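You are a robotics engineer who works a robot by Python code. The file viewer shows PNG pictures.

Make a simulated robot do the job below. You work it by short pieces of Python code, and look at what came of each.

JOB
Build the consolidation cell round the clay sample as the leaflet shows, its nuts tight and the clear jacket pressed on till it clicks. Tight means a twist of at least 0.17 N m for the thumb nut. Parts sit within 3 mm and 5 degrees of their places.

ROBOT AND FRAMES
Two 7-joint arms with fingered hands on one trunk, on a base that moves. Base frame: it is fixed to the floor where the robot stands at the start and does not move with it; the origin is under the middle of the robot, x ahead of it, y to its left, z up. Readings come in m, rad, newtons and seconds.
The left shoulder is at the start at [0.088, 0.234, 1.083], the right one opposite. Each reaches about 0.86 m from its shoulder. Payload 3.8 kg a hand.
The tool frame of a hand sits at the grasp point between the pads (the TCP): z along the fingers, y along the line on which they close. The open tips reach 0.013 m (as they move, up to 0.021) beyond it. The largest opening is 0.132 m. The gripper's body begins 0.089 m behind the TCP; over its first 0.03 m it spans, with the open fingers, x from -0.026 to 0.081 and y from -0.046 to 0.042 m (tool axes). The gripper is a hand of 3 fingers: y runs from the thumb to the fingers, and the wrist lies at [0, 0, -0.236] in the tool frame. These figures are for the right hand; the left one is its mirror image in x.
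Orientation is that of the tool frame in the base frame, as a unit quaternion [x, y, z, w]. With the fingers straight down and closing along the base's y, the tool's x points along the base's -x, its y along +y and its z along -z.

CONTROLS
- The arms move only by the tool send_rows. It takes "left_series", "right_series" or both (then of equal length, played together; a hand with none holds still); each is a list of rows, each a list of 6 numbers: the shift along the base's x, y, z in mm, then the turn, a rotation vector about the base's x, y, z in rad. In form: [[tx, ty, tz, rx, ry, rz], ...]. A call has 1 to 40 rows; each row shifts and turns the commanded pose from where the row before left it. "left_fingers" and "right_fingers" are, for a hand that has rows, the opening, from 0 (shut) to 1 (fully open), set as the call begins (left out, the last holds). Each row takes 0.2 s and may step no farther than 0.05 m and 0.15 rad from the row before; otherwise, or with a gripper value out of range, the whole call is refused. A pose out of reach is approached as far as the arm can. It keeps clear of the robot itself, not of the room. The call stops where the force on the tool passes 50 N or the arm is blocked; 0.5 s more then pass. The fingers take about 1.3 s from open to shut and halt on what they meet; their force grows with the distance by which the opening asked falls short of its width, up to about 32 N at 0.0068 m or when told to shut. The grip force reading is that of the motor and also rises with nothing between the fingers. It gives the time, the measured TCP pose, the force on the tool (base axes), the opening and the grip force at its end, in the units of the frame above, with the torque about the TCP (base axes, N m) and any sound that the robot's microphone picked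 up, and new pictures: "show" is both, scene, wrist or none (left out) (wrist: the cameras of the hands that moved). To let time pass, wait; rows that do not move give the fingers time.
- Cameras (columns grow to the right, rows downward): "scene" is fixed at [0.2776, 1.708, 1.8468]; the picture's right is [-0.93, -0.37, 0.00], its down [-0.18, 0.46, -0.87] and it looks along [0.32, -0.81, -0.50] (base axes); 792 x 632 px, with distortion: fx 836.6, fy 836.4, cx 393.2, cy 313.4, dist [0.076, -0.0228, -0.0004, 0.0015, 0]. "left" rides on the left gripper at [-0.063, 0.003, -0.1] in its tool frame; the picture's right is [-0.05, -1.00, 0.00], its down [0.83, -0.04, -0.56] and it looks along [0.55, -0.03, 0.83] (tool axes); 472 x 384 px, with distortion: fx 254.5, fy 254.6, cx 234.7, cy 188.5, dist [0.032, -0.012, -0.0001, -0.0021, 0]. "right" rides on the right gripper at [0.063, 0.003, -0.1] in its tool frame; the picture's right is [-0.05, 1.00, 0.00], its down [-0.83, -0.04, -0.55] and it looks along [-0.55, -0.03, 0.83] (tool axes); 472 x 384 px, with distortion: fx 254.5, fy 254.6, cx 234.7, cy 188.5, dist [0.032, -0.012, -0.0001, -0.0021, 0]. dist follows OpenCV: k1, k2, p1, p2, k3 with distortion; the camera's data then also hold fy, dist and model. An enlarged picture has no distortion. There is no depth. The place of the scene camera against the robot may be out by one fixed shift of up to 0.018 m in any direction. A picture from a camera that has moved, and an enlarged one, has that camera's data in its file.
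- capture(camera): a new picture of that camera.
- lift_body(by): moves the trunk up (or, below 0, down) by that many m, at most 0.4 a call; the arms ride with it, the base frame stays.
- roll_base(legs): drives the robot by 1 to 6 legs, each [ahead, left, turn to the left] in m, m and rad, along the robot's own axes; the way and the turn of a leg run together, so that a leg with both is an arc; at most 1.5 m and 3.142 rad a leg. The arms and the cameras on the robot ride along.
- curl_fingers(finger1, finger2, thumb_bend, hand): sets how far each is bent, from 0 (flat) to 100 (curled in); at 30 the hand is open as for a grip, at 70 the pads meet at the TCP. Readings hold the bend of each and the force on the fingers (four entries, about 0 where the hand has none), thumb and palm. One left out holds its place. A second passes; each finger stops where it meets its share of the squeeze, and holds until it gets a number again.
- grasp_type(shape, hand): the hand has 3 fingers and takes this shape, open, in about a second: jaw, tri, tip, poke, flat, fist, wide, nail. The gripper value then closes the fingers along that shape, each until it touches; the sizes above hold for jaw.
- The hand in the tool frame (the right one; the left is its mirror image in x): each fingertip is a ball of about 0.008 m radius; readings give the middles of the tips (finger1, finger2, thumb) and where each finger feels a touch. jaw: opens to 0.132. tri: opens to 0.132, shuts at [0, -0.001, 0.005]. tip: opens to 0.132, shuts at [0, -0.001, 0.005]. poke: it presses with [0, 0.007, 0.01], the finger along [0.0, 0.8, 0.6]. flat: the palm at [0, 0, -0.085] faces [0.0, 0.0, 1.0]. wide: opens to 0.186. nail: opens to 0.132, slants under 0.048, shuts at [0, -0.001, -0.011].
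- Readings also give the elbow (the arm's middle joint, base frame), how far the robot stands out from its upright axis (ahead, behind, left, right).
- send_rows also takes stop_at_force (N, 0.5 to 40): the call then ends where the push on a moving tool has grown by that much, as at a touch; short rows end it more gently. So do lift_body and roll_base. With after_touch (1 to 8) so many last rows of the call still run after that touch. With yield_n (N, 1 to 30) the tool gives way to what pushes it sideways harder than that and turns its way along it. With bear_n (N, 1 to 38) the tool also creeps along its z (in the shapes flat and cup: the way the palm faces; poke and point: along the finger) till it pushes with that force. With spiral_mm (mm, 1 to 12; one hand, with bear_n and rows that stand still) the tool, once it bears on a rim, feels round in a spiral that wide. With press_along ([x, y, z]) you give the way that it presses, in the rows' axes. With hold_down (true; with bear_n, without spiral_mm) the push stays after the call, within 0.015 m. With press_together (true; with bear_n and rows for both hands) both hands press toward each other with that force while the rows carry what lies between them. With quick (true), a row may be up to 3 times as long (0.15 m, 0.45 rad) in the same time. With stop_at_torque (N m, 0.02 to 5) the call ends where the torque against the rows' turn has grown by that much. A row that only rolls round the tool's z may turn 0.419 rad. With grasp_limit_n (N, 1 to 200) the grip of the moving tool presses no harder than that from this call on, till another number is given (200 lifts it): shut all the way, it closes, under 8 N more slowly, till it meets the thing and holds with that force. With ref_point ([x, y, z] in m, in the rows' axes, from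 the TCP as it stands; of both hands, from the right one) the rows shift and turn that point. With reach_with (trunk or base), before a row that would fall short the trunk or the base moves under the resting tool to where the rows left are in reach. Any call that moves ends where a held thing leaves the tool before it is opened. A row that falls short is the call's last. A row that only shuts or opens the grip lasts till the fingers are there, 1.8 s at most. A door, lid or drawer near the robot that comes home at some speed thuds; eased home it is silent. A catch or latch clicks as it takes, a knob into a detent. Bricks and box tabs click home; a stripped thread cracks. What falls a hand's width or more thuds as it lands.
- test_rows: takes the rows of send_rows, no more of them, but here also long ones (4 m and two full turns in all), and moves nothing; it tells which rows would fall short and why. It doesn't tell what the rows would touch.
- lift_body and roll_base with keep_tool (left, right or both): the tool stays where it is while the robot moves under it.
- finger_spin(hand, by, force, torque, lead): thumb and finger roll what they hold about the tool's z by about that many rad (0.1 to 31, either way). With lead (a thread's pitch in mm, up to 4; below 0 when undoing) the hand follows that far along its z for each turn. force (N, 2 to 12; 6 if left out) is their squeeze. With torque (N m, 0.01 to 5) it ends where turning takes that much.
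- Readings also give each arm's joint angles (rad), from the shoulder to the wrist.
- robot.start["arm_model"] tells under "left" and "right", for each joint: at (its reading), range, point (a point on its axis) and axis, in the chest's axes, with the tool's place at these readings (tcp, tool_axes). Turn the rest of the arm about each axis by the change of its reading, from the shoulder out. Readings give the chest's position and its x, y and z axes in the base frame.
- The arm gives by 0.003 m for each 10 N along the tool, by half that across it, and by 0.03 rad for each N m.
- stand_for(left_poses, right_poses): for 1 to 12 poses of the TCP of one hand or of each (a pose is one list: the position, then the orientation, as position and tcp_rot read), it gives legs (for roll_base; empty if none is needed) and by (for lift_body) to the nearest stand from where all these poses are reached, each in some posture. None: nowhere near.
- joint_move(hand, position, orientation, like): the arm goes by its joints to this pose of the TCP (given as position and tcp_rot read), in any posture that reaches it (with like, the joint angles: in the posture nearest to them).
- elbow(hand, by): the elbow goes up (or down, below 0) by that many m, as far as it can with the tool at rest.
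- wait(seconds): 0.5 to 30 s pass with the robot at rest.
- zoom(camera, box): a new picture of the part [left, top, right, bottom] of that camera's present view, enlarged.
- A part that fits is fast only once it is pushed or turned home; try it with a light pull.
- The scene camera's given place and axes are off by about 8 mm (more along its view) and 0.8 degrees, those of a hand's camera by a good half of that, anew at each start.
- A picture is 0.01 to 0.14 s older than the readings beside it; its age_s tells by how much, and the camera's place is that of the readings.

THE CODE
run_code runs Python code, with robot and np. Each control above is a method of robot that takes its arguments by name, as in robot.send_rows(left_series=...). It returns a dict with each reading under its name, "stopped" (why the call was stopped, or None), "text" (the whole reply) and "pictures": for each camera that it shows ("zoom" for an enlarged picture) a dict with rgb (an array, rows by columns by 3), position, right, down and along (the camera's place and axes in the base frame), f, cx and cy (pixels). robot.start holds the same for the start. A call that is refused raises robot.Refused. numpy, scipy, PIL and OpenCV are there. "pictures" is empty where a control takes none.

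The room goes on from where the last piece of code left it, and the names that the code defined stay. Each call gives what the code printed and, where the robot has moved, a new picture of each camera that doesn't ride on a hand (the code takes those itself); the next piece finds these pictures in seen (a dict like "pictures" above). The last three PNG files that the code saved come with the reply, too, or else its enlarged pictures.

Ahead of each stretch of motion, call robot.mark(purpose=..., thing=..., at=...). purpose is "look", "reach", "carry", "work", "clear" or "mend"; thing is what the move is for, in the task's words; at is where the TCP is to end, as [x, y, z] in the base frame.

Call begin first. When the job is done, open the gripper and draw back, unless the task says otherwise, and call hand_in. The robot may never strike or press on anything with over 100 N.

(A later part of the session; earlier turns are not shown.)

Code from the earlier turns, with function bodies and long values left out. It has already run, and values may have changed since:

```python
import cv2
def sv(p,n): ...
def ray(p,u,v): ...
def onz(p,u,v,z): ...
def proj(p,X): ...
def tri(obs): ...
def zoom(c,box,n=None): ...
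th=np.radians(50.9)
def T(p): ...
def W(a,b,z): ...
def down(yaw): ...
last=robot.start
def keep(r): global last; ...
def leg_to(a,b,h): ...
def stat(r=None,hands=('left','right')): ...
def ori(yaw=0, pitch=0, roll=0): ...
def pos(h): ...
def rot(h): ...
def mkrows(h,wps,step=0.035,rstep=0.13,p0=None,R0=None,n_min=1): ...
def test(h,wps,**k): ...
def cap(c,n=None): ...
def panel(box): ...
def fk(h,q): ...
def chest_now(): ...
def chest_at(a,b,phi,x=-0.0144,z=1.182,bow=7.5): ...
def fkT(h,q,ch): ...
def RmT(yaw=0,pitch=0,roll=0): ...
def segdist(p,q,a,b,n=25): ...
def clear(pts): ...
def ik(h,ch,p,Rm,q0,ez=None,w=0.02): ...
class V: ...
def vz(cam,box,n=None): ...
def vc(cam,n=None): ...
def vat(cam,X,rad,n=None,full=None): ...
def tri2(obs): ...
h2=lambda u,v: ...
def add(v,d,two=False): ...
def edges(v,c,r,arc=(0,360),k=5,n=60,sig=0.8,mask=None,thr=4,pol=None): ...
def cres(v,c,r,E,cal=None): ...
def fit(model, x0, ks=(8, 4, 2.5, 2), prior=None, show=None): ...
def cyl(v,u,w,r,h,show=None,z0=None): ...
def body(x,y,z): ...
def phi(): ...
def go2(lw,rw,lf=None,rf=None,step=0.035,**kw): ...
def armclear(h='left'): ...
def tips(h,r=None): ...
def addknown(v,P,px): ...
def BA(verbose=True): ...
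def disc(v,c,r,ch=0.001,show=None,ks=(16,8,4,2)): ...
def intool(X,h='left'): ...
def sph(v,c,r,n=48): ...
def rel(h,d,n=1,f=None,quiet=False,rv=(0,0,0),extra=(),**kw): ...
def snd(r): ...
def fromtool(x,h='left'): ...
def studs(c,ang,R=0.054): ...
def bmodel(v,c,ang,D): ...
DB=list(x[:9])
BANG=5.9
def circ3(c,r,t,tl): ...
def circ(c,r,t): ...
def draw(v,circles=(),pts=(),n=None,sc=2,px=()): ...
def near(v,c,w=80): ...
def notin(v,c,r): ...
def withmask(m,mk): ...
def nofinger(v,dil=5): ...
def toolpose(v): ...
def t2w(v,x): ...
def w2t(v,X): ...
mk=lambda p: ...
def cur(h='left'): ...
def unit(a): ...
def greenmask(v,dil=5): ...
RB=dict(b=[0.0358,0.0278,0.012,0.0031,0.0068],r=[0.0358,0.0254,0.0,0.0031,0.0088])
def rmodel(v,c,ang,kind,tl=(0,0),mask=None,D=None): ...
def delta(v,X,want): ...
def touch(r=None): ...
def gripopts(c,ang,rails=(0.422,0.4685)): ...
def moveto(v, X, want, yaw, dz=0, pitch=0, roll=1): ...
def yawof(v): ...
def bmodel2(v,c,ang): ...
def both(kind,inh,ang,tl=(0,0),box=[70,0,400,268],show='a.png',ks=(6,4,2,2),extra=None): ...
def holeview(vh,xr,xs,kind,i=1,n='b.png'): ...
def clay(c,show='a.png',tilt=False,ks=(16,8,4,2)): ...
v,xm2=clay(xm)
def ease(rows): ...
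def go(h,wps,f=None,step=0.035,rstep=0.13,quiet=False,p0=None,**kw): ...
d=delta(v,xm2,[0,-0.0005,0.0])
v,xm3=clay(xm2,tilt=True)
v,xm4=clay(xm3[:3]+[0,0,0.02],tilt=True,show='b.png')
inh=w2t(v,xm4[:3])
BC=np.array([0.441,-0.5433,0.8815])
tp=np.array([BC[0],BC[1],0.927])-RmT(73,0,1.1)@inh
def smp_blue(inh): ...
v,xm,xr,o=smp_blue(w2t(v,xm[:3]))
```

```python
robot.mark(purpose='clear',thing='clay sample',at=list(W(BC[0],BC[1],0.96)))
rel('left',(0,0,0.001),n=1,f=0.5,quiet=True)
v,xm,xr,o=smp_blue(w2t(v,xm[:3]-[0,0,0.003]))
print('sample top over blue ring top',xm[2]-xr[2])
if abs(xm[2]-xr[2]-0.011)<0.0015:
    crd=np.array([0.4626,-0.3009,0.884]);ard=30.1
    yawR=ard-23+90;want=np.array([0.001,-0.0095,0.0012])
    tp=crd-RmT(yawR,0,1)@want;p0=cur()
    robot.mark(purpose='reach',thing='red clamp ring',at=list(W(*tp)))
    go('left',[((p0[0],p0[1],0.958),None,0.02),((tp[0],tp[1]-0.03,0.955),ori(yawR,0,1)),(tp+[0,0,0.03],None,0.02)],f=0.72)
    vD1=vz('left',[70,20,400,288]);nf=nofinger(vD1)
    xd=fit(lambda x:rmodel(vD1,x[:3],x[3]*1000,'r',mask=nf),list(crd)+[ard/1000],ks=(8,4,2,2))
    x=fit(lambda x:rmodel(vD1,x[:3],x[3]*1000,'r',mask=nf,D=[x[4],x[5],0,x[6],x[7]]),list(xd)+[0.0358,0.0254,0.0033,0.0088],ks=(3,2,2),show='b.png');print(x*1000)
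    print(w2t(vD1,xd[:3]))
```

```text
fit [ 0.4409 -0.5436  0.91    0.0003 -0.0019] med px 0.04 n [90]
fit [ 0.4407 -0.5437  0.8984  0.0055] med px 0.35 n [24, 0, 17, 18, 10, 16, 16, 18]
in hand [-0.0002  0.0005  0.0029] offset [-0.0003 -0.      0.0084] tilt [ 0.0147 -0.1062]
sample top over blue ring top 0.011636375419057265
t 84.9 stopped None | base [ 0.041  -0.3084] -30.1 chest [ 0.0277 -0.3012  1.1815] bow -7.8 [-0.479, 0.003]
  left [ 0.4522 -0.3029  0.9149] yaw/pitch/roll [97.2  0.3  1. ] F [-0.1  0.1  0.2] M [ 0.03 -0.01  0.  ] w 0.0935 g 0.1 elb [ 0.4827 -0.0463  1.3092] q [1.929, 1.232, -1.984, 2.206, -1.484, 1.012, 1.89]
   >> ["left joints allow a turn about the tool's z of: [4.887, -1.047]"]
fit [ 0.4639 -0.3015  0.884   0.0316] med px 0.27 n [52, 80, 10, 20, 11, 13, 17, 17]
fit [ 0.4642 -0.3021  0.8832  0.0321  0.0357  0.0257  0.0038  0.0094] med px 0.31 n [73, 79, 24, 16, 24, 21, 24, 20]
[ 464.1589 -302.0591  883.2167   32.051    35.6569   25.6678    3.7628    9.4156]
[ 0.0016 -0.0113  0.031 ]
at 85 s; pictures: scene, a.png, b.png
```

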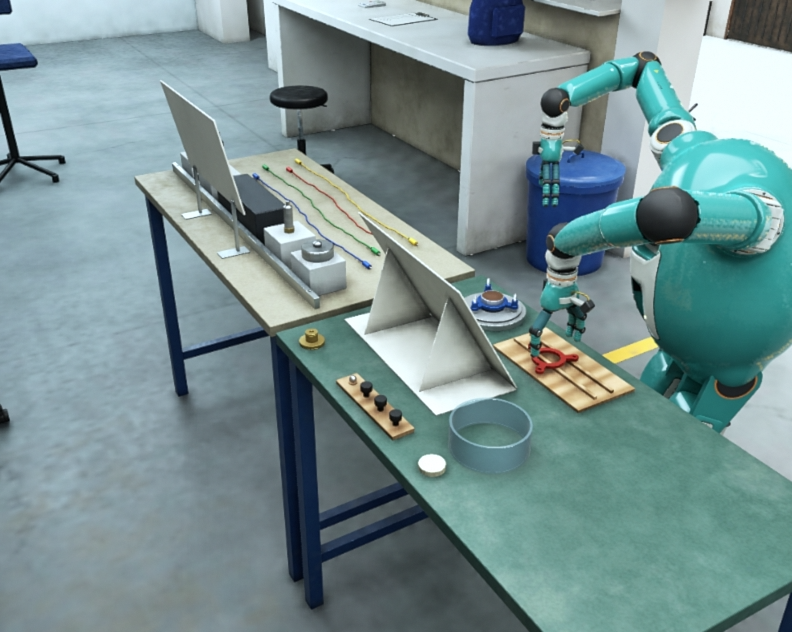

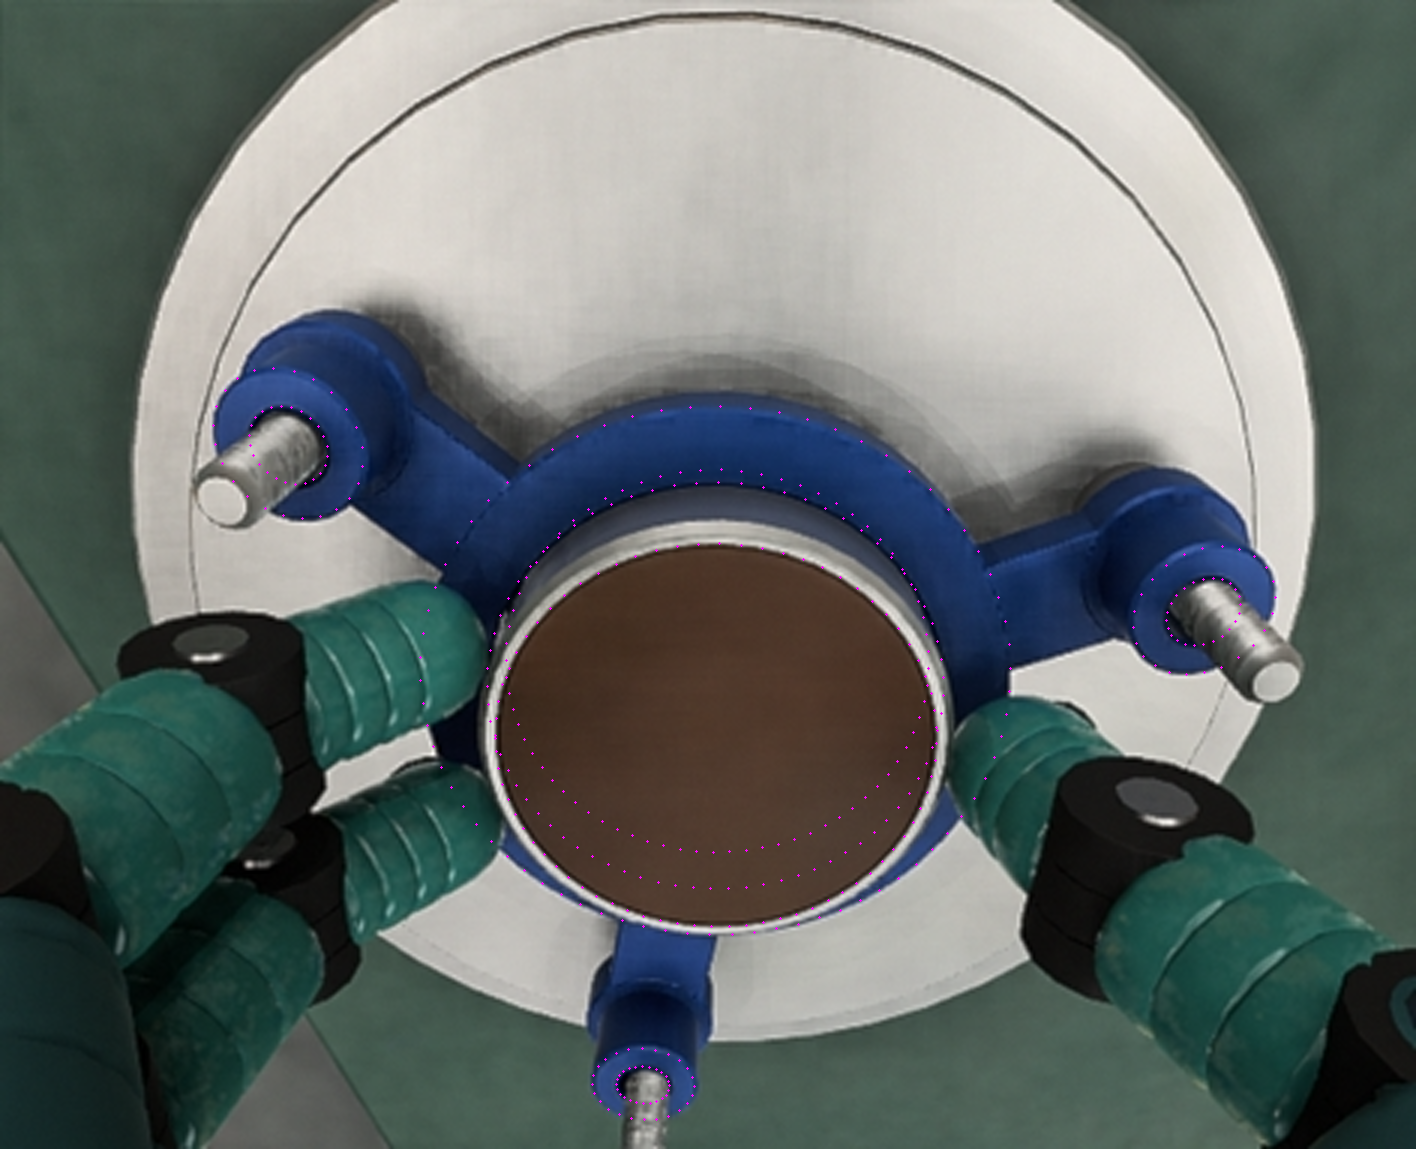

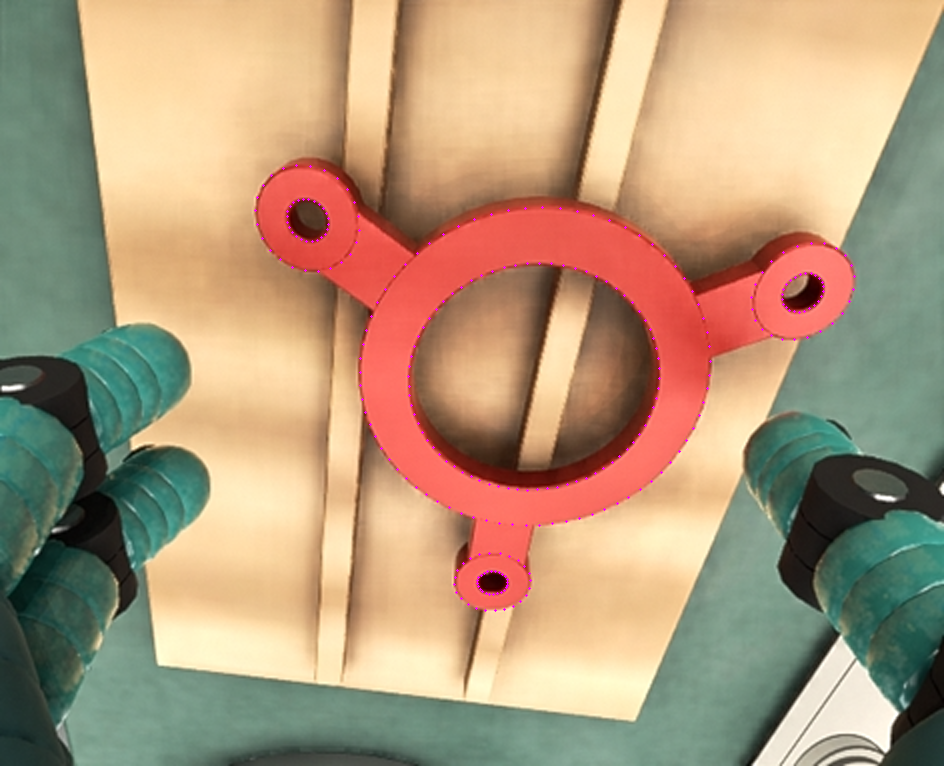

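```python
RB['r']=[x[4],x[5],0,x[6],x[7]];xd=x[:4]
rail=[w2t(vD1,vD1.onz(*h2(*u),xd[2]-0.008)) for u in [(338,330),(329,440),(322,560)]];print(rail,w2t(vD1,xd[:3]))
yawR=xd[3]*1000-23+90;want=np.array([0.001,-0.0105,0.0012])
d,rv=moveto(vD1,xd[:3],want,yawR);print(d,rv)
rel('left',(d[0],d[1],-0.010),n=1,rv=rv,f=0.74,quiet=True)
rel('left',(0,0,d[2]+0.010),n=4,stop_at_force=3)
vD2=vz('left',[70,20,400,288]);nf=nofinger(vD2)
xd2=fit(lambda x:rmodel(vD2,x[:3],x[3]*1000,'r',mask=nf),xd,ks=(8,4,2,2),show='a.png')
print(w2t(vD2,xd2[:3]),[w2t(vD2,list(s)+[xd2[2]]) for s in studs(xd2,xd2[3]*1000)]);touch()
```

```text
[array([-0.0046,  0.0295,  0.0405]), array([0.0224, 0.0329, 0.0406]), array([0.0585, 0.0366, 0.0408])] [ 0.0021 -0.0115  0.0318]
[ 0.0006 -0.0015 -0.0306] [ 0.0013 -0.0008  0.0355]
t 86.8 stopped None | base [ 0.041  -0.3084] -30.1 chest [ 0.0281 -0.3016  1.1811] bow -7.9 [-0.479, 0.003]
  left [ 0.4535 -0.3041  0.8852] yaw/pitch/roll [99.1  0.2  1. ] F [0.5 0.  0.1] M [ 0.04 -0.02  0.  ] w 0.0974 g 0.1 elb [ 0.4875 -0.0588  1.2941] q [1.885, 1.182, -2.032, 2.182, -1.557, 0.944, 1.962]
   >> ["left joints allow a turn about the tool's z of: [4.887, -1.047]"]
fit [ 0.4635 -0.3036  0.8832  0.0319] med px 0.30 n [64, 73, 20, 15, 18, 20, 24, 21]
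[ 0.0011 -0.0105  0.0002] [array([-0.02  , -0.0602, -0.0007]), array([-0.0314,  0.0326,  0.0009]), array([ 0.0547, -0.0039,  0.0005])]
[0.1, 0.0, 0.0, 0.0, 0.0, 0.0] [[-0.0115, 0.0572, 0.0055], [0.0124, 0.0557, 0.0049], [-0.0002, -0.0583, 0.005]] []
at 87 s; pictures: scene, a.png
```

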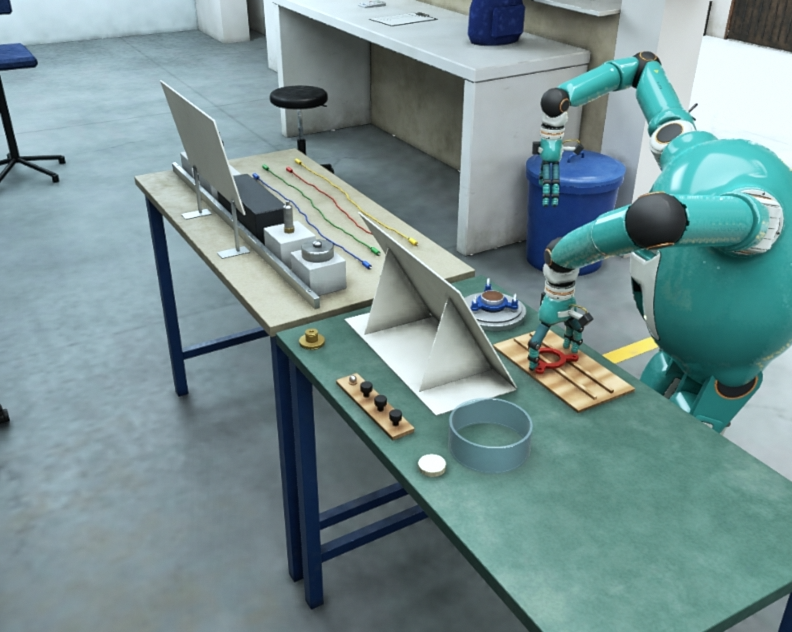

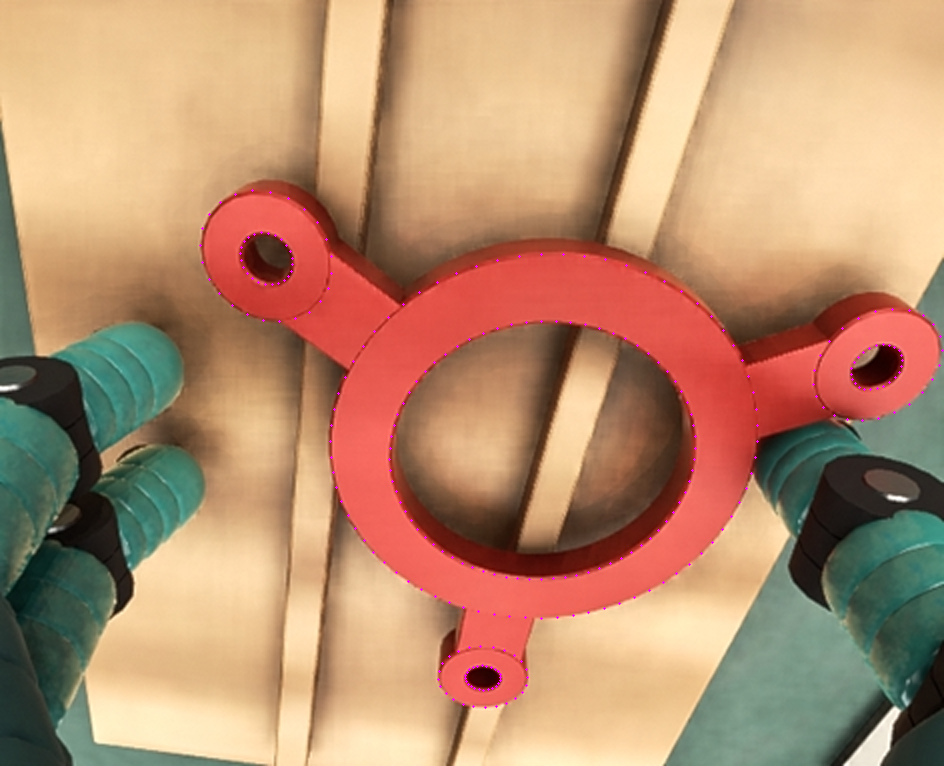

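```python
r=rel('left',(0,0,0.0005),n=2,f=0,grasp_limit_n=10);touch()
vD3=vz('left',[70,20,400,288]);nf=nofinger(vD3)
xd3=fit(lambda x:rmodel(vD3,x[:3],x[3]*1000,'r',tl=x[4:6],mask=nf),list(t2w(vD3,[0.001,-0.0005,0.0005]))+[xd2[3],0,0],ks=(14,8,4,2,2),show='a.png')
print(w2t(vD3,xd3[:3]))
```

```text
t 89.0 stopped None | base [ 0.041  -0.3084] -30.1 chest [ 0.028  -0.3016  1.1811] bow -7.9 [-0.479, 0.003]
  left [ 0.4533 -0.3039  0.8852] yaw/pitch/roll [99.1  0.2  1. ] F [-1.1 -0.7 -0.3] M [-0.01  0.02 -0.02] w 0.0643 g 9.5 elb [ 0.4875 -0.0588  1.2941] q [1.885, 1.182, -2.032, 2.183, -1.557, 0.944, 1.962]
   >> ["left joints allow a turn about the tool's z of: [4.887, -1.047]"]
[5.0, 4.8, 0.0, 0.1, 8.9, 0.1] [[-0.0114, 0.0361, 0.0046], [0.0121, 0.0377, 0.0048], [0.0001, -0.0436, 0.004]] ['left_touch: [[-0.0107, 0.032, 0.0051], [0.0105, 0.0318, 0.006], [-0.0001, -0.0378, 0.0043]]']
fit [ 0.4544 -0.3051  0.8835  0.0319  0.0065  0.0021] med px 0.27 n [49, 72, 20, 15, 18, 18, 24, 21]
[ 0.0014 -0.0015  0.0002]
at 89 s; pictures: scene, a.png
```

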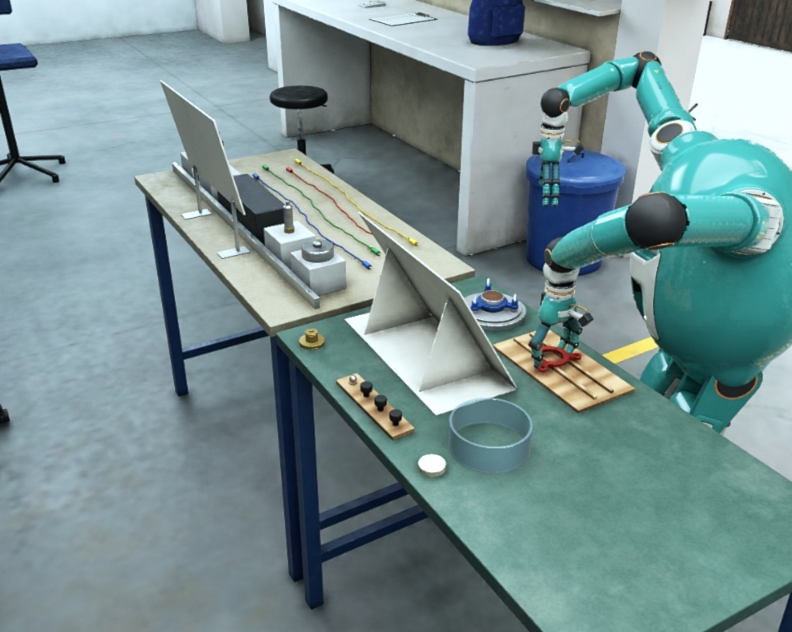

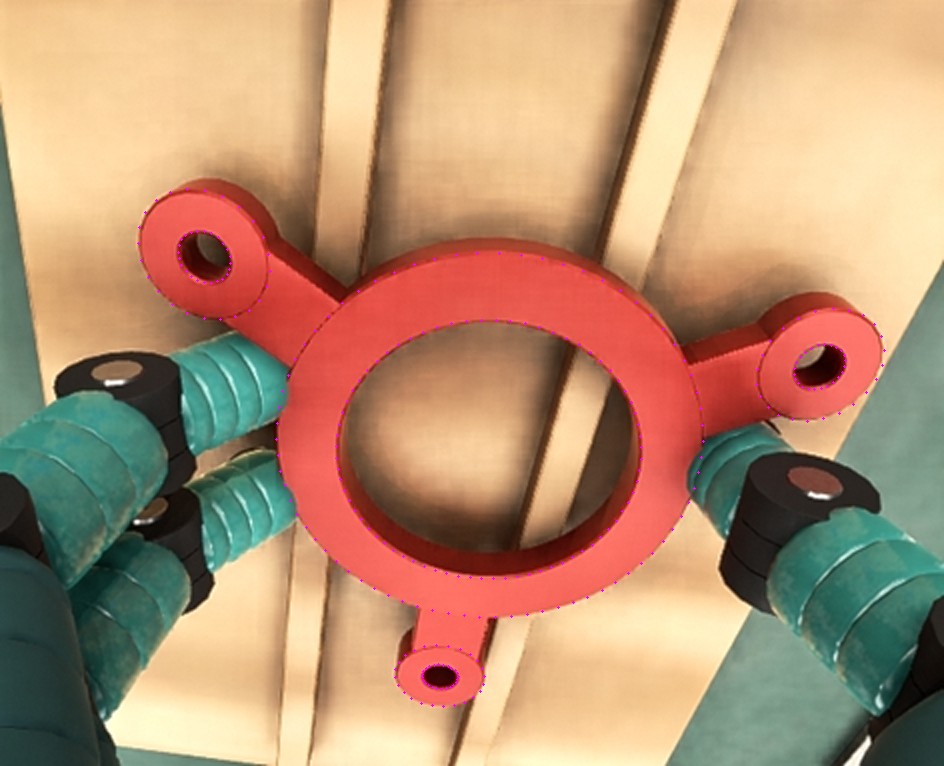

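```python
inh=w2t(vD3,xd3[:3])
yawB=yawof(vD3)[0]+(BANG-xd3[3]*1000);print(yawB)
p0=cur();tp=np.array([BC[0],BC[1],0.946])-RmT(yawB,0,1)@inh
robot.mark(purpose='carry',thing='red clamp ring',at=list(W(BC[0],BC[1],0.919)))
go('left',[(p0+[0,0,0.02],None,0.007),(p0+[0,-0.04,0.07],None,0.025),((tp[0],tp[1]+0.015,0.962),ori(yawB,0,1),0.03),(tp,None,0.012)],p0=p0);touch()
v,xr,xs=both('r',inh,BANG)
```

```text
72.88142407098144
t 92.7 stopped None | base [ 0.041  -0.3084] -30.1 chest [ 0.0278 -0.3014  1.1814] bow -7.8 [-0.479, 0.003]
  left [ 0.4382 -0.5391  0.9472] yaw/pitch/roll [73.4 -0.2  0.6] F [-0.2  0.4 -1. ] M [-0.02  0.01 -0.01] w 0.0646 g 10.0 elb [ 0.4619 -0.2596  1.2856] q [1.946, 0.557, -1.756, 1.489, -1.206, 1.196, 1.445]
   >> ["left joints allow a turn about the tool's z of: [4.363, -2.094]"]
[4.9, 4.8, 0.1, 0.1, 9.4, 0.0] [[-0.0114, 0.0361, 0.0046], [0.0121, 0.0377, 0.0048], [0.0001, -0.0436, 0.004]] ['left_touch: [[-0.0096, 0.0304, 0.0051], [0.01, 0.0324, 0.0046], [-0.0004, -0.038, 0.0043]]']
fit [ 0.4417 -0.5427  0.9476  0.0065  0.0085  0.0103] med px 0.24 n [43, 59, 21, 21, 16, 12, 24, 17]
fit [ 0.4415 -0.5443  0.8816] med px 0.15 n [30, 26]
in hand [ 0.0014 -0.0018  0.0001] offset [-0.0001 -0.0016 -0.0659] dang -0.55 tilt [0.4854 0.5914]
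at 93 s; pictures: scene, a.png
```

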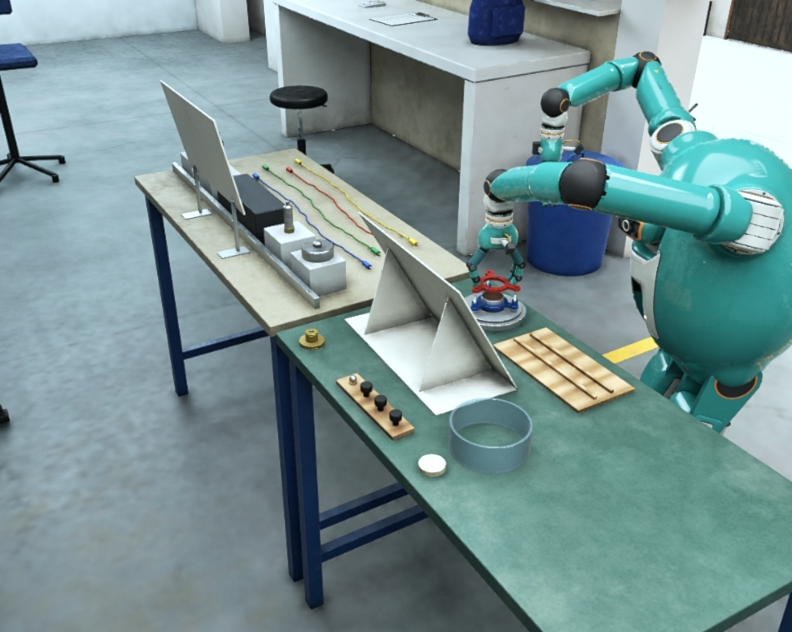

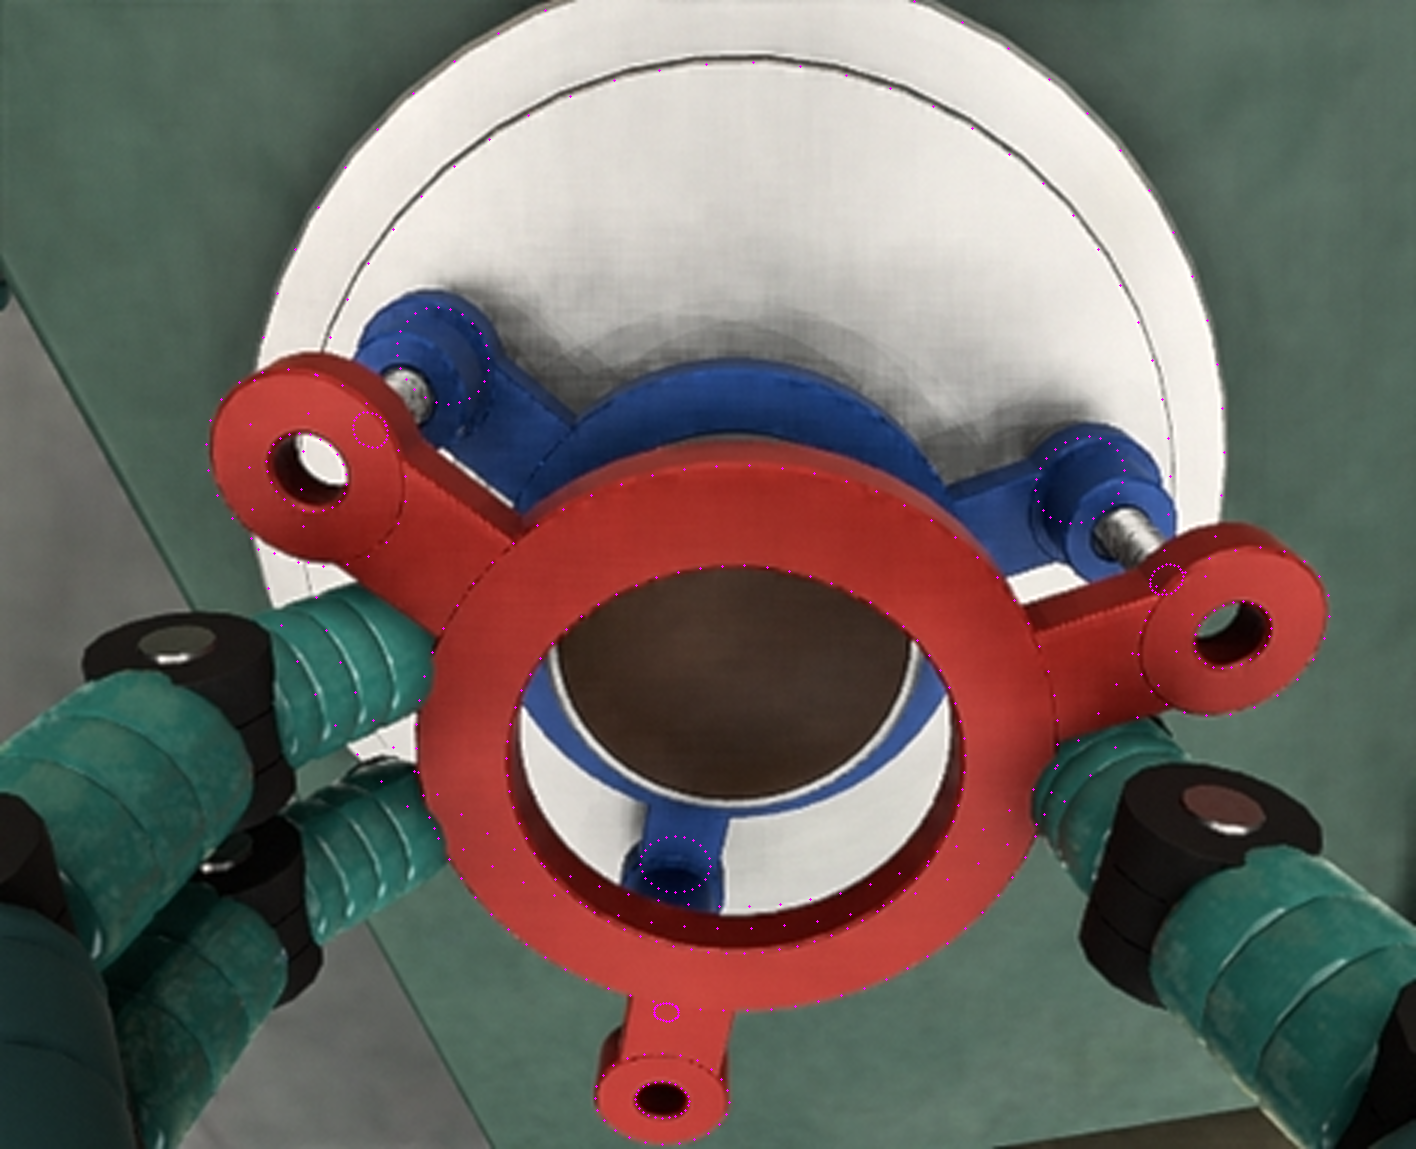

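```python
def redmask(v):
    im=v.rgb.astype(int);m=((im[...,0]-im[...,1]>45)).astype(np.uint8);m=cv2.dilate(m,np.ones((9,9),np.uint8));return lambda p:m[int(p[1]),int(p[0])]==0
def basefit(v,extra=True):
    nf=nofinger(v);rm=redmask(v)
    im=v.rgb.astype(int);col=cv2.dilate(((im.max(-1)-im.min(-1))>45).astype(np.uint8),np.ones((9,9),np.uint8))
    mk=lambda p: nf(p) and col[int(p[1]),int(p[0])]==0
    return fit(lambda x:withmask(bmodel(v,x[:3],BANG,DB)[1:3],mk)+[(v,(x[0]+0.0002,x[1],x[2]+0.0285),0.025,dict(n=90,pol=(0,1,1),mask=lambda p:rm(p) and nf(p)))],list(BC),ks=(10,6,4,2,2))
xs=basefit(v);o=xs[:3]-xr[:3];print(o)
rel('left',(o[0],o[1],-0.008),n=2,rv=(-0.006,0.005,np.radians(BANG-xr[3]*1000)))
v,xr,xs=both('r',w2t(v,xr[:3]),BANG);xs=basefit(v);o=xs[:3]-xr[:3];print(o)
vs_=vat('scene',(BC[0],BC[1],0.92),0.05,'c.png')
```

```text
fit [ 0.4414 -0.5443  0.8821] med px 0.24 n [30, 27, 42]
[-0.0003 -0.0016 -0.0654]
t 93.6 stopped None | base [ 0.041  -0.3084] -30.1 chest [ 0.0279 -0.3013  1.1814] bow -7.8 [-0.479, 0.003]
  left [ 0.4395 -0.5416  0.9401] yaw/pitch/roll [72.5  0.2  1.2] F [-0.  -0.1 -1.1] M [-0.07 -0.01  0.03] w 0.0646 g 10.2 elb [ 0.4606 -0.2622  1.2775] q [1.93, 0.548, -1.756, 1.477, -1.21, 1.189, 1.424]
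   >> ["left joints allow a turn about the tool's z of: [4.363, -2.094]"]
fit [ 0.4416 -0.5443  0.9404  0.0056 -0.0019  0.0091] med px 0.22 n [45, 64, 21, 21, 16, 14, 24, 17]
fit [ 0.4415 -0.5441  0.8817] med px 0.16 n [32, 25]
in hand [ 0.0015 -0.0017  0.0001] offset [-0.0001  0.0002 -0.0587] dang 0.25 tilt [-0.1088  0.5188]
fit [ 0.4414 -0.5441  0.8821] med px 0.19 n [31, 24, 42]
[-0.0003  0.0002 -0.0582]
at 94 s; pictures: scene, a.png, c.png
```

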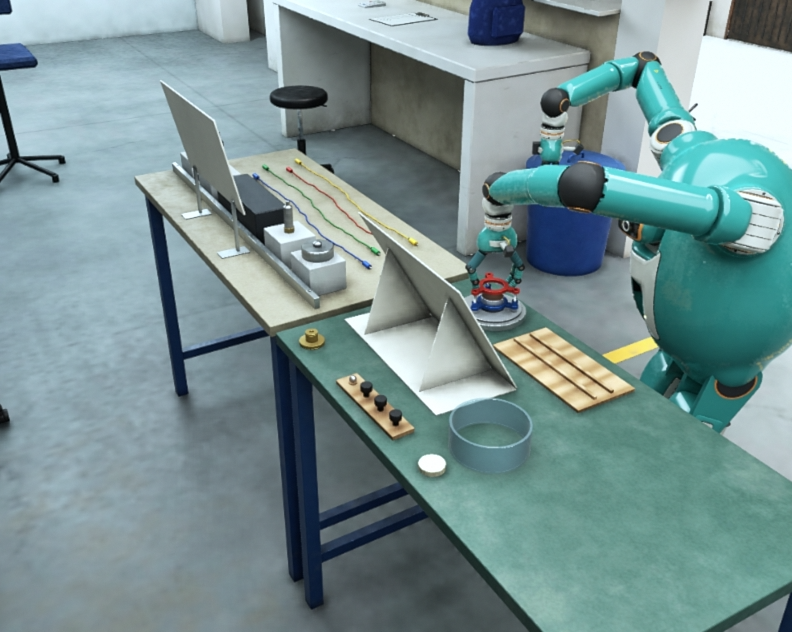

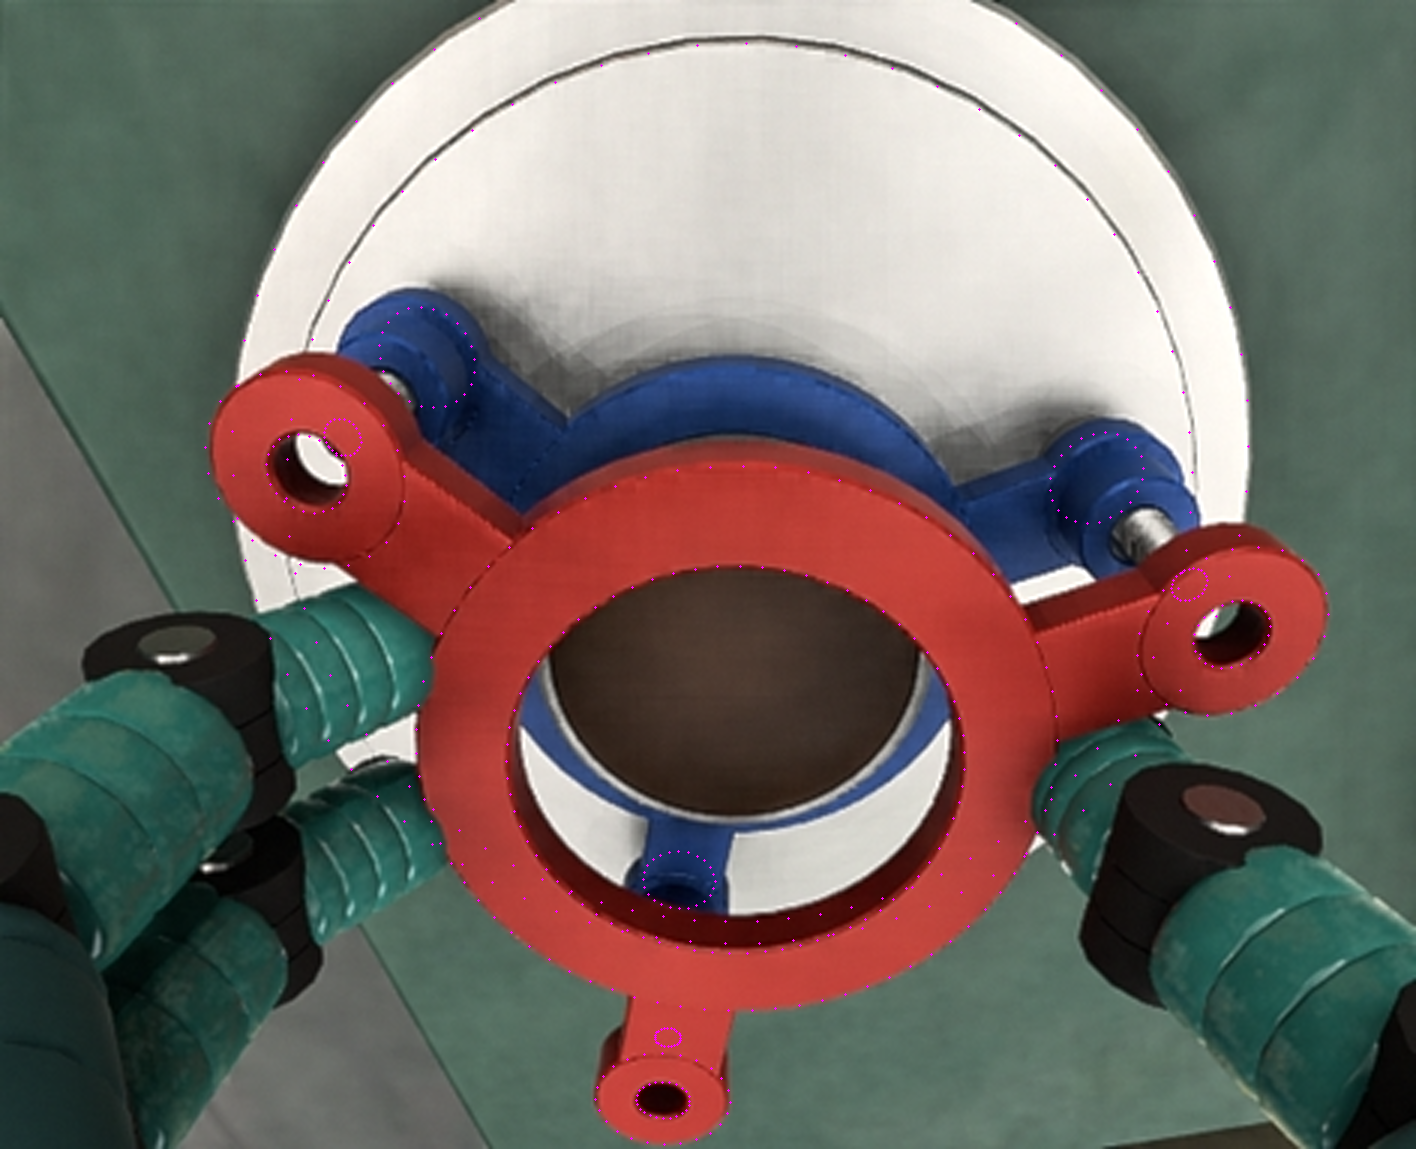

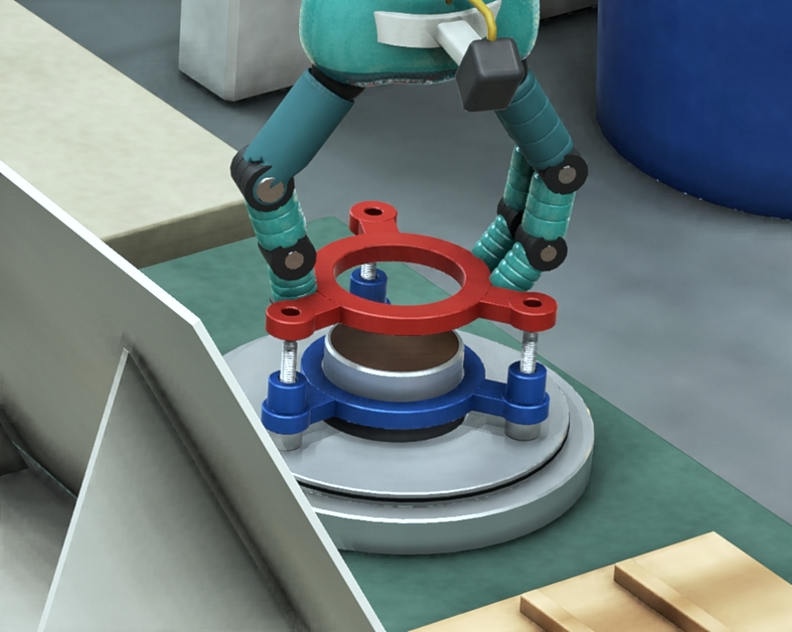

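```python
r=rel('left',(0,0,-0.026),n=8,stop_at_force=3);touch()
v,xr,xs=both('r',w2t(v,xr[:3]),BANG)
vs_=vat('scene',(BC[0],BC[1],0.91),0.05,'c.png')
```

```text
t 95.8 stopped stopped in row 8 (left hand): the force on the tool changed by as much as was asked; the commanded pose now lies on the row's line, as far along as the tool got | base [ 0.041  -0.3084] -30.1 chest [ 0.0277 -0.3012  1.1814] bow -7.8 [-0.479, 0.003]
  left [ 0.4399 -0.5414  0.9187] yaw/pitch/roll [72.5  0.2  1.1] F [ 0.2 -0.5  2.1] M [0.03 0.01 0.01] w 0.0645 g 10.0 elb [ 0.4624 -0.2657  1.2653] q [1.899, 0.529, -1.773, 1.468, -1.237, 1.157, 1.429]
   >> ["left joints allow a turn about the tool's z of: [4.363, -2.094]", "stopped in row 8 (left hand): the force on the tool changed by as much as was asked; the commanded pose now lies on the row's line, as far along as the tool got"]
[5.0, 4.8, 0.0, 0.1, 9.7, 0.0] [[-0.0114, 0.0361, 0.0046], [0.0121, 0.0377, 0.0048], [0.0001, -0.0436, 0.004]] ['left_touch: [[-0.0105, 0.0317, 0.0053], [0.0098, 0.0325, 0.0039], [0.0, -0.0383, 0.004]]']
fit [ 0.4411 -0.544   0.9179  0.0052 -0.0039 -0.001 ] med px 0.23 n [50, 68, 21, 20, 19, 16, 17, 15]
fit [ 0.4412 -0.5436  0.8811] med px 0.17 n [34, 43]
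in hand [ 0.0016 -0.0018  0.0002] offset [ 0.0002  0.0003 -0.0368] dang 0.73 tilt [-0.2228 -0.0556]
at 96 s; pictures: scene, a.png, c.png
```

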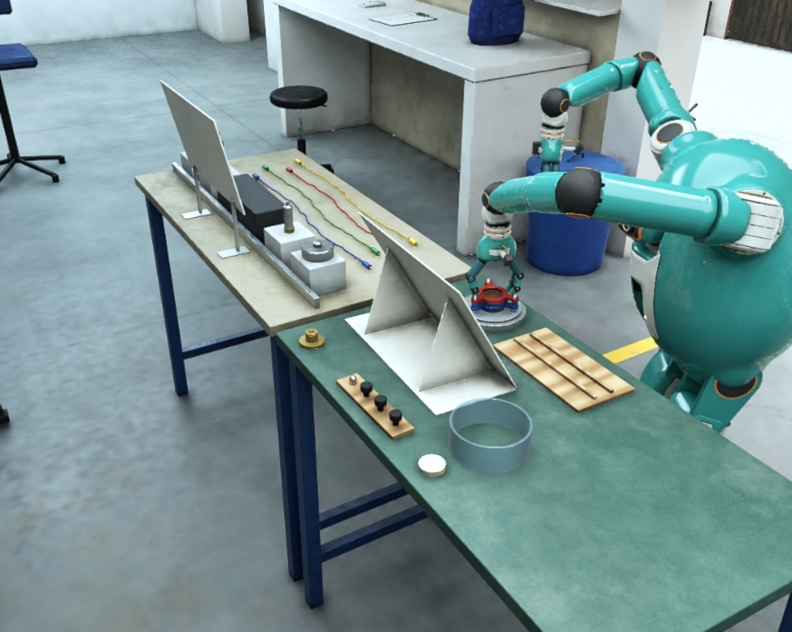

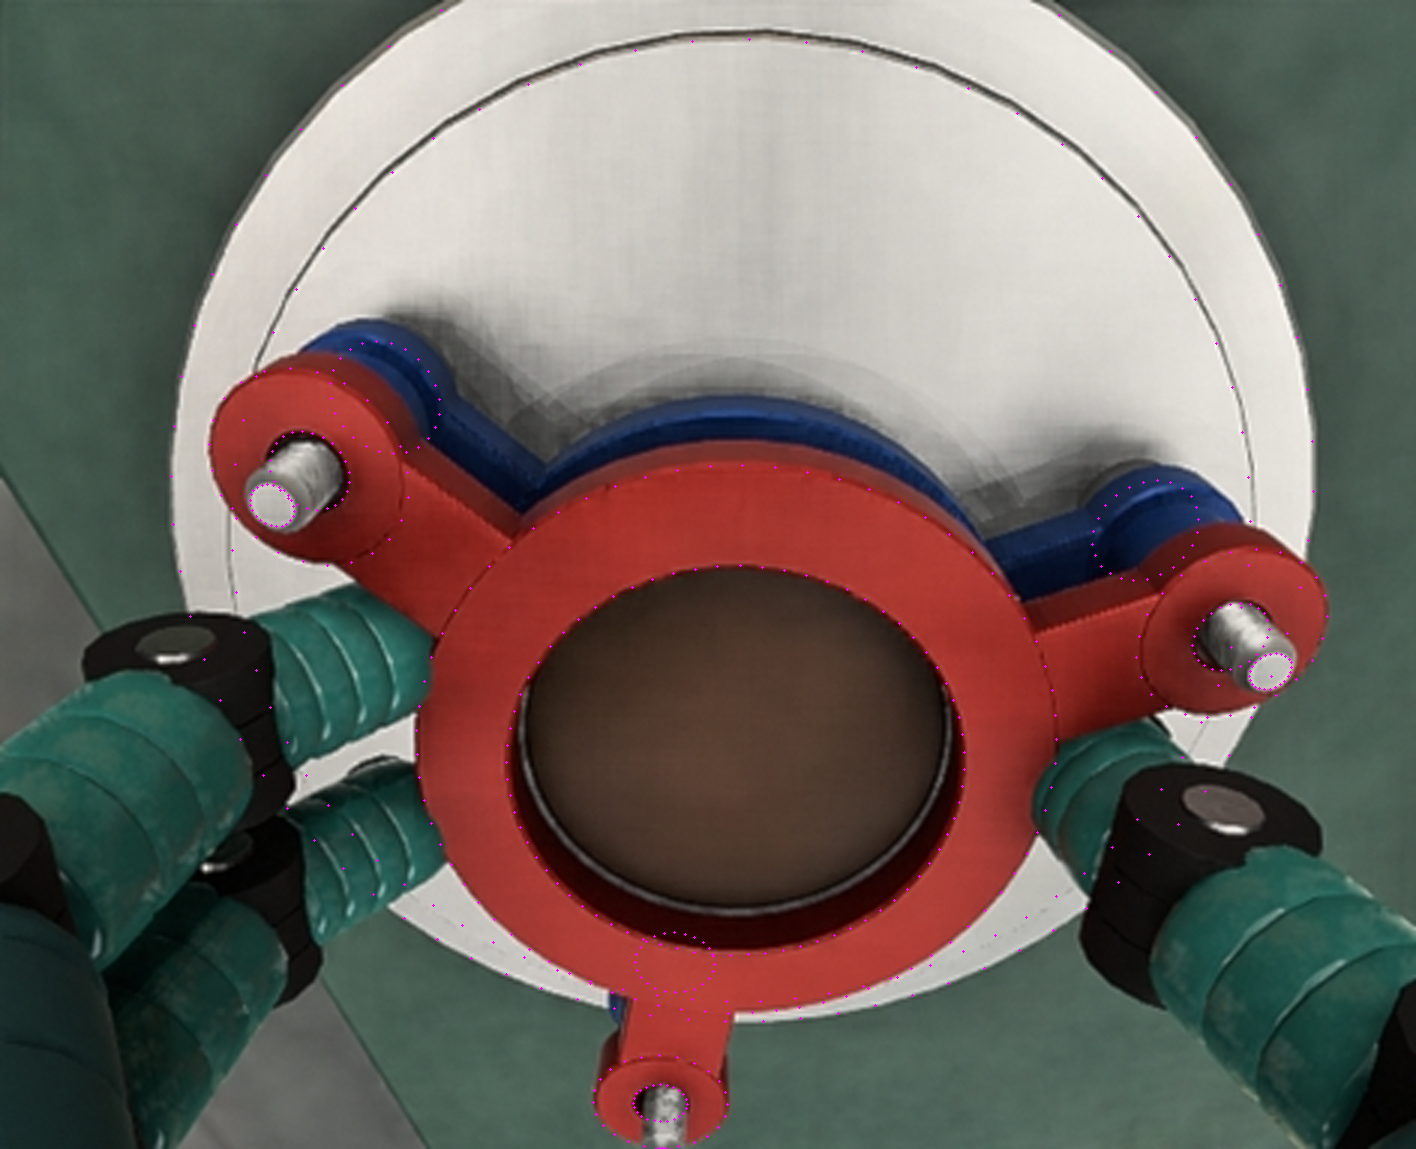

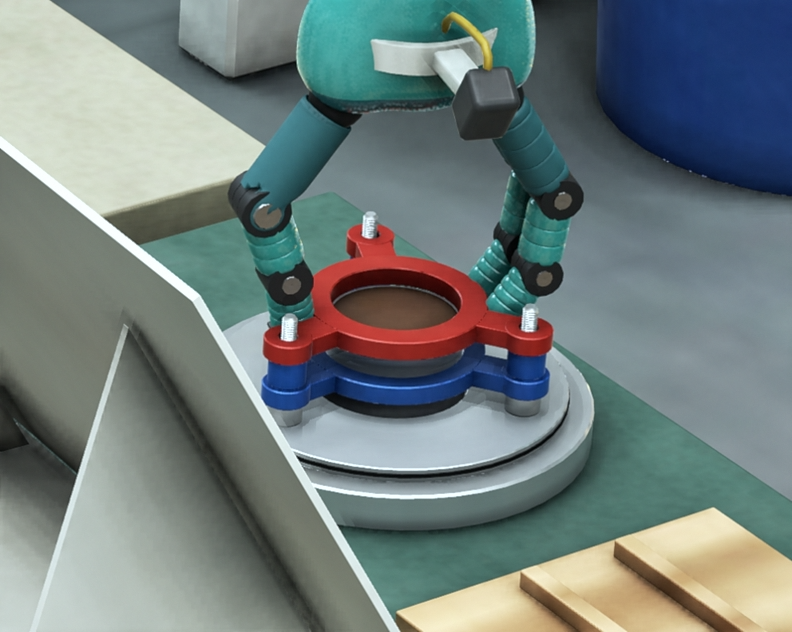

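```python
ch=chest_at(0.15,-0.28,-60);q=np.array(last['left_joint angles']);q[6]=-0.5
for n,p,y in [('n1',(0.862,-0.378,0.897),-60),('n3',(0.857,-0.268,0.897),-60),('ball',(0.865,-0.432,0.885),-60),('white',(0.855,-0.138,0.875),-60),('up',(0.83,-0.33,1.18),-60),('mid',(0.65,-0.43,1.18),-60),('mid2',(0.5,-0.5,1.08),-60),('sF',(0.495,-0.538,0.95),-60),('sL',(0.409,-0.5,0.95),-60),('sR',(0.419,-0.593,0.95),-60),('jk',(0.732,-0.138,0.92),-60)]:
    o=[]
    for ez in (1.22,1.3):
        q2,e,pts=ik('left',ch,np.array(p),RmT(y),q,ez);o.append('e%.4f c%.3f z%.2f'%(e,clear(pts),pts[3][2]))
    print(n,o,q2.round(2))
robot.mark(purpose='clear',thing='red clamp ring',at=list(W(0.44,-0.54,0.97)))
rel('left',(0,0,0),n=1,f=0.58,quiet=True)
p0=cur()
robot.mark(purpose='reach',thing='thumb nut',at=list(W(0.862,-0.378,0.897)))
go('left',[((p0[0],p0[1],0.965),None,0.02),((0.53,-0.33,1.15),ori(-25,0,0.7))],p0=p0)
vs_=vat('scene',(BC[0],BC[1],0.91),0.05,'c.png')
r=keep(robot.roll_base(legs=[leg_to(0.15,-0.28,th+np.radians(-60))]));stat()
r=keep(robot.grasp_type(shape='tip',hand='left'));stat(r,('left',));touch();print(r['left_bend'])
vc('left','l.png')
```

```text
n1 ['e0.0000 c0.070 z1.22', 'e0.0000 c0.096 z1.30'] [ 1.94  1.39 -2.57  1.27 -0.77  0.92 -1.8 ]
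n3 ['e0.0000 c0.096 z1.22', 'e0.0000 c0.100 z1.29'] [ 2.03  1.73 -2.57  1.46 -1.06  0.95 -1.8 ]
ball ['e0.0000 c0.066 z1.22', 'e0.0000 c0.085 z1.28'] [ 1.85  1.21 -2.57  1.1  -0.6   0.93 -1.84]
white ['e0.0000 c0.169 z1.26', 'e0.0000 c0.164 z1.30'] [-0.09  2.03 -0.7   1.48 -0.81  0.82 -2.13]
up ['e0.0000 c0.218 z1.29', 'e0.0000 c0.229 z1.30'] [ 1.68  1.74 -1.18  1.3  -1.36  1.95 -1.58]
mid ['e0.0000 c0.191 z1.28', 'e0.0000 c0.212 z1.30'] [ 1.69  1.59 -1.    1.8  -1.17  1.93 -0.86]
mid2 ['e0.0000 c0.110 z1.22', 'e0.0000 c0.187 z1.30'] [ 1.8   1.29 -1.27  2.1  -1.21  1.59 -0.35]
sF ['e0.0000 c0.113 z1.22', 'e0.0000 c0.189 z1.30'] [ 1.89  1.11 -1.79  2.05 -1.39  1.16 -0.34]
sL ['e0.0000 c0.121 z1.22', 'e0.0000 c0.200 z1.30'] [ 1.89  1.01 -1.71  2.27 -1.47  1.17  0.02]
sR ['e0.0000 c0.140 z1.22', 'e0.0000 c0.217 z1.30'] [ 1.93  0.83 -1.76  1.9  -1.34  1.16 -0.22]
jk ['e0.0000 c0.126 z1.22', 'e0.0000 c0.126 z1.30'] [ 1.48  2.37 -1.92  2.07 -1.41  1.05 -1.67]
t 101.2 stopped None | base [ 0.041  -0.3084] -30.1 chest [ 0.0266 -0.3007  1.1836] bow -7.4 [-0.479, 0.003]
  left [ 0.5285 -0.3297  1.1505] yaw/pitch/roll [-24.9  -0.2   0.4] F [-0.3 -0.3 -1. ] M [-0.01  0.02  0.02] w 0.0765 g 0.0 elb [ 0.464  -0.0447  1.3358] q [1.993, 1.253, -1.417, 1.737, -1.14, 1.702, -0.555]
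   >> ["left joints allow a turn about the tool's z of: [2.443, -3.665]"]
t 103.4 stopped None | base [ 0.1522 -0.2812] -59.4 chest [ 0.1415 -0.2658  1.1825] bow -7.4 [-0.48, 0.002]
  left [ 0.564  -0.5389  1.1507] yaw/pitch/roll [-54.5  -0.2   0.6] F [-0.2 -0.2  0. ] M [-0.01  0.03 -0.02] w 0.0765 g 0.1 elb [ 0.651  -0.2576  1.3392] q [1.993, 1.251, -1.419, 1.737, -1.14, 1.7, -0.553]
  right [-0.03   -0.7304  1.0194] yaw/pitch/roll [-59.6   0.4   0.1] F [-0.2 -0.8  0.5] M [-0.03  0.02 -0.01] w 0.1322 g 0.1 elb [-0.2919 -0.5979  1.2919] q [1.131, 1.93, -0.946, 2.265, 1.871, -1.414, -0.904]
t 104.3 stopped None | base [ 0.1524 -0.2811] -59.4 chest [ 0.1414 -0.2656  1.1825] bow -7.4 [-0.48, 0.002]
  left [ 0.5638 -0.5388  1.1509] yaw/pitch/roll [-54.5  -0.3   0.6] F [0.4 0.1 0.2] M [ 0.02  0.03 -0.03] w 0.1302 g 0.0 elb [ 0.651  -0.2576  1.3392] q [1.993, 1.253, -1.419, 1.737, -1.14, 1.7, -0.555]
[0.0, 0.0, 0.1, 0.1, 0.0, 0.0] [[-0.012, 0.0732, 0.0063], [0.0115, 0.0721, 0.0052], [0.0005, -0.074, 0.0045]] []
[31.0, 31.0, 32.0]
at 104 s; pictures: scene, c.png, l.png
```

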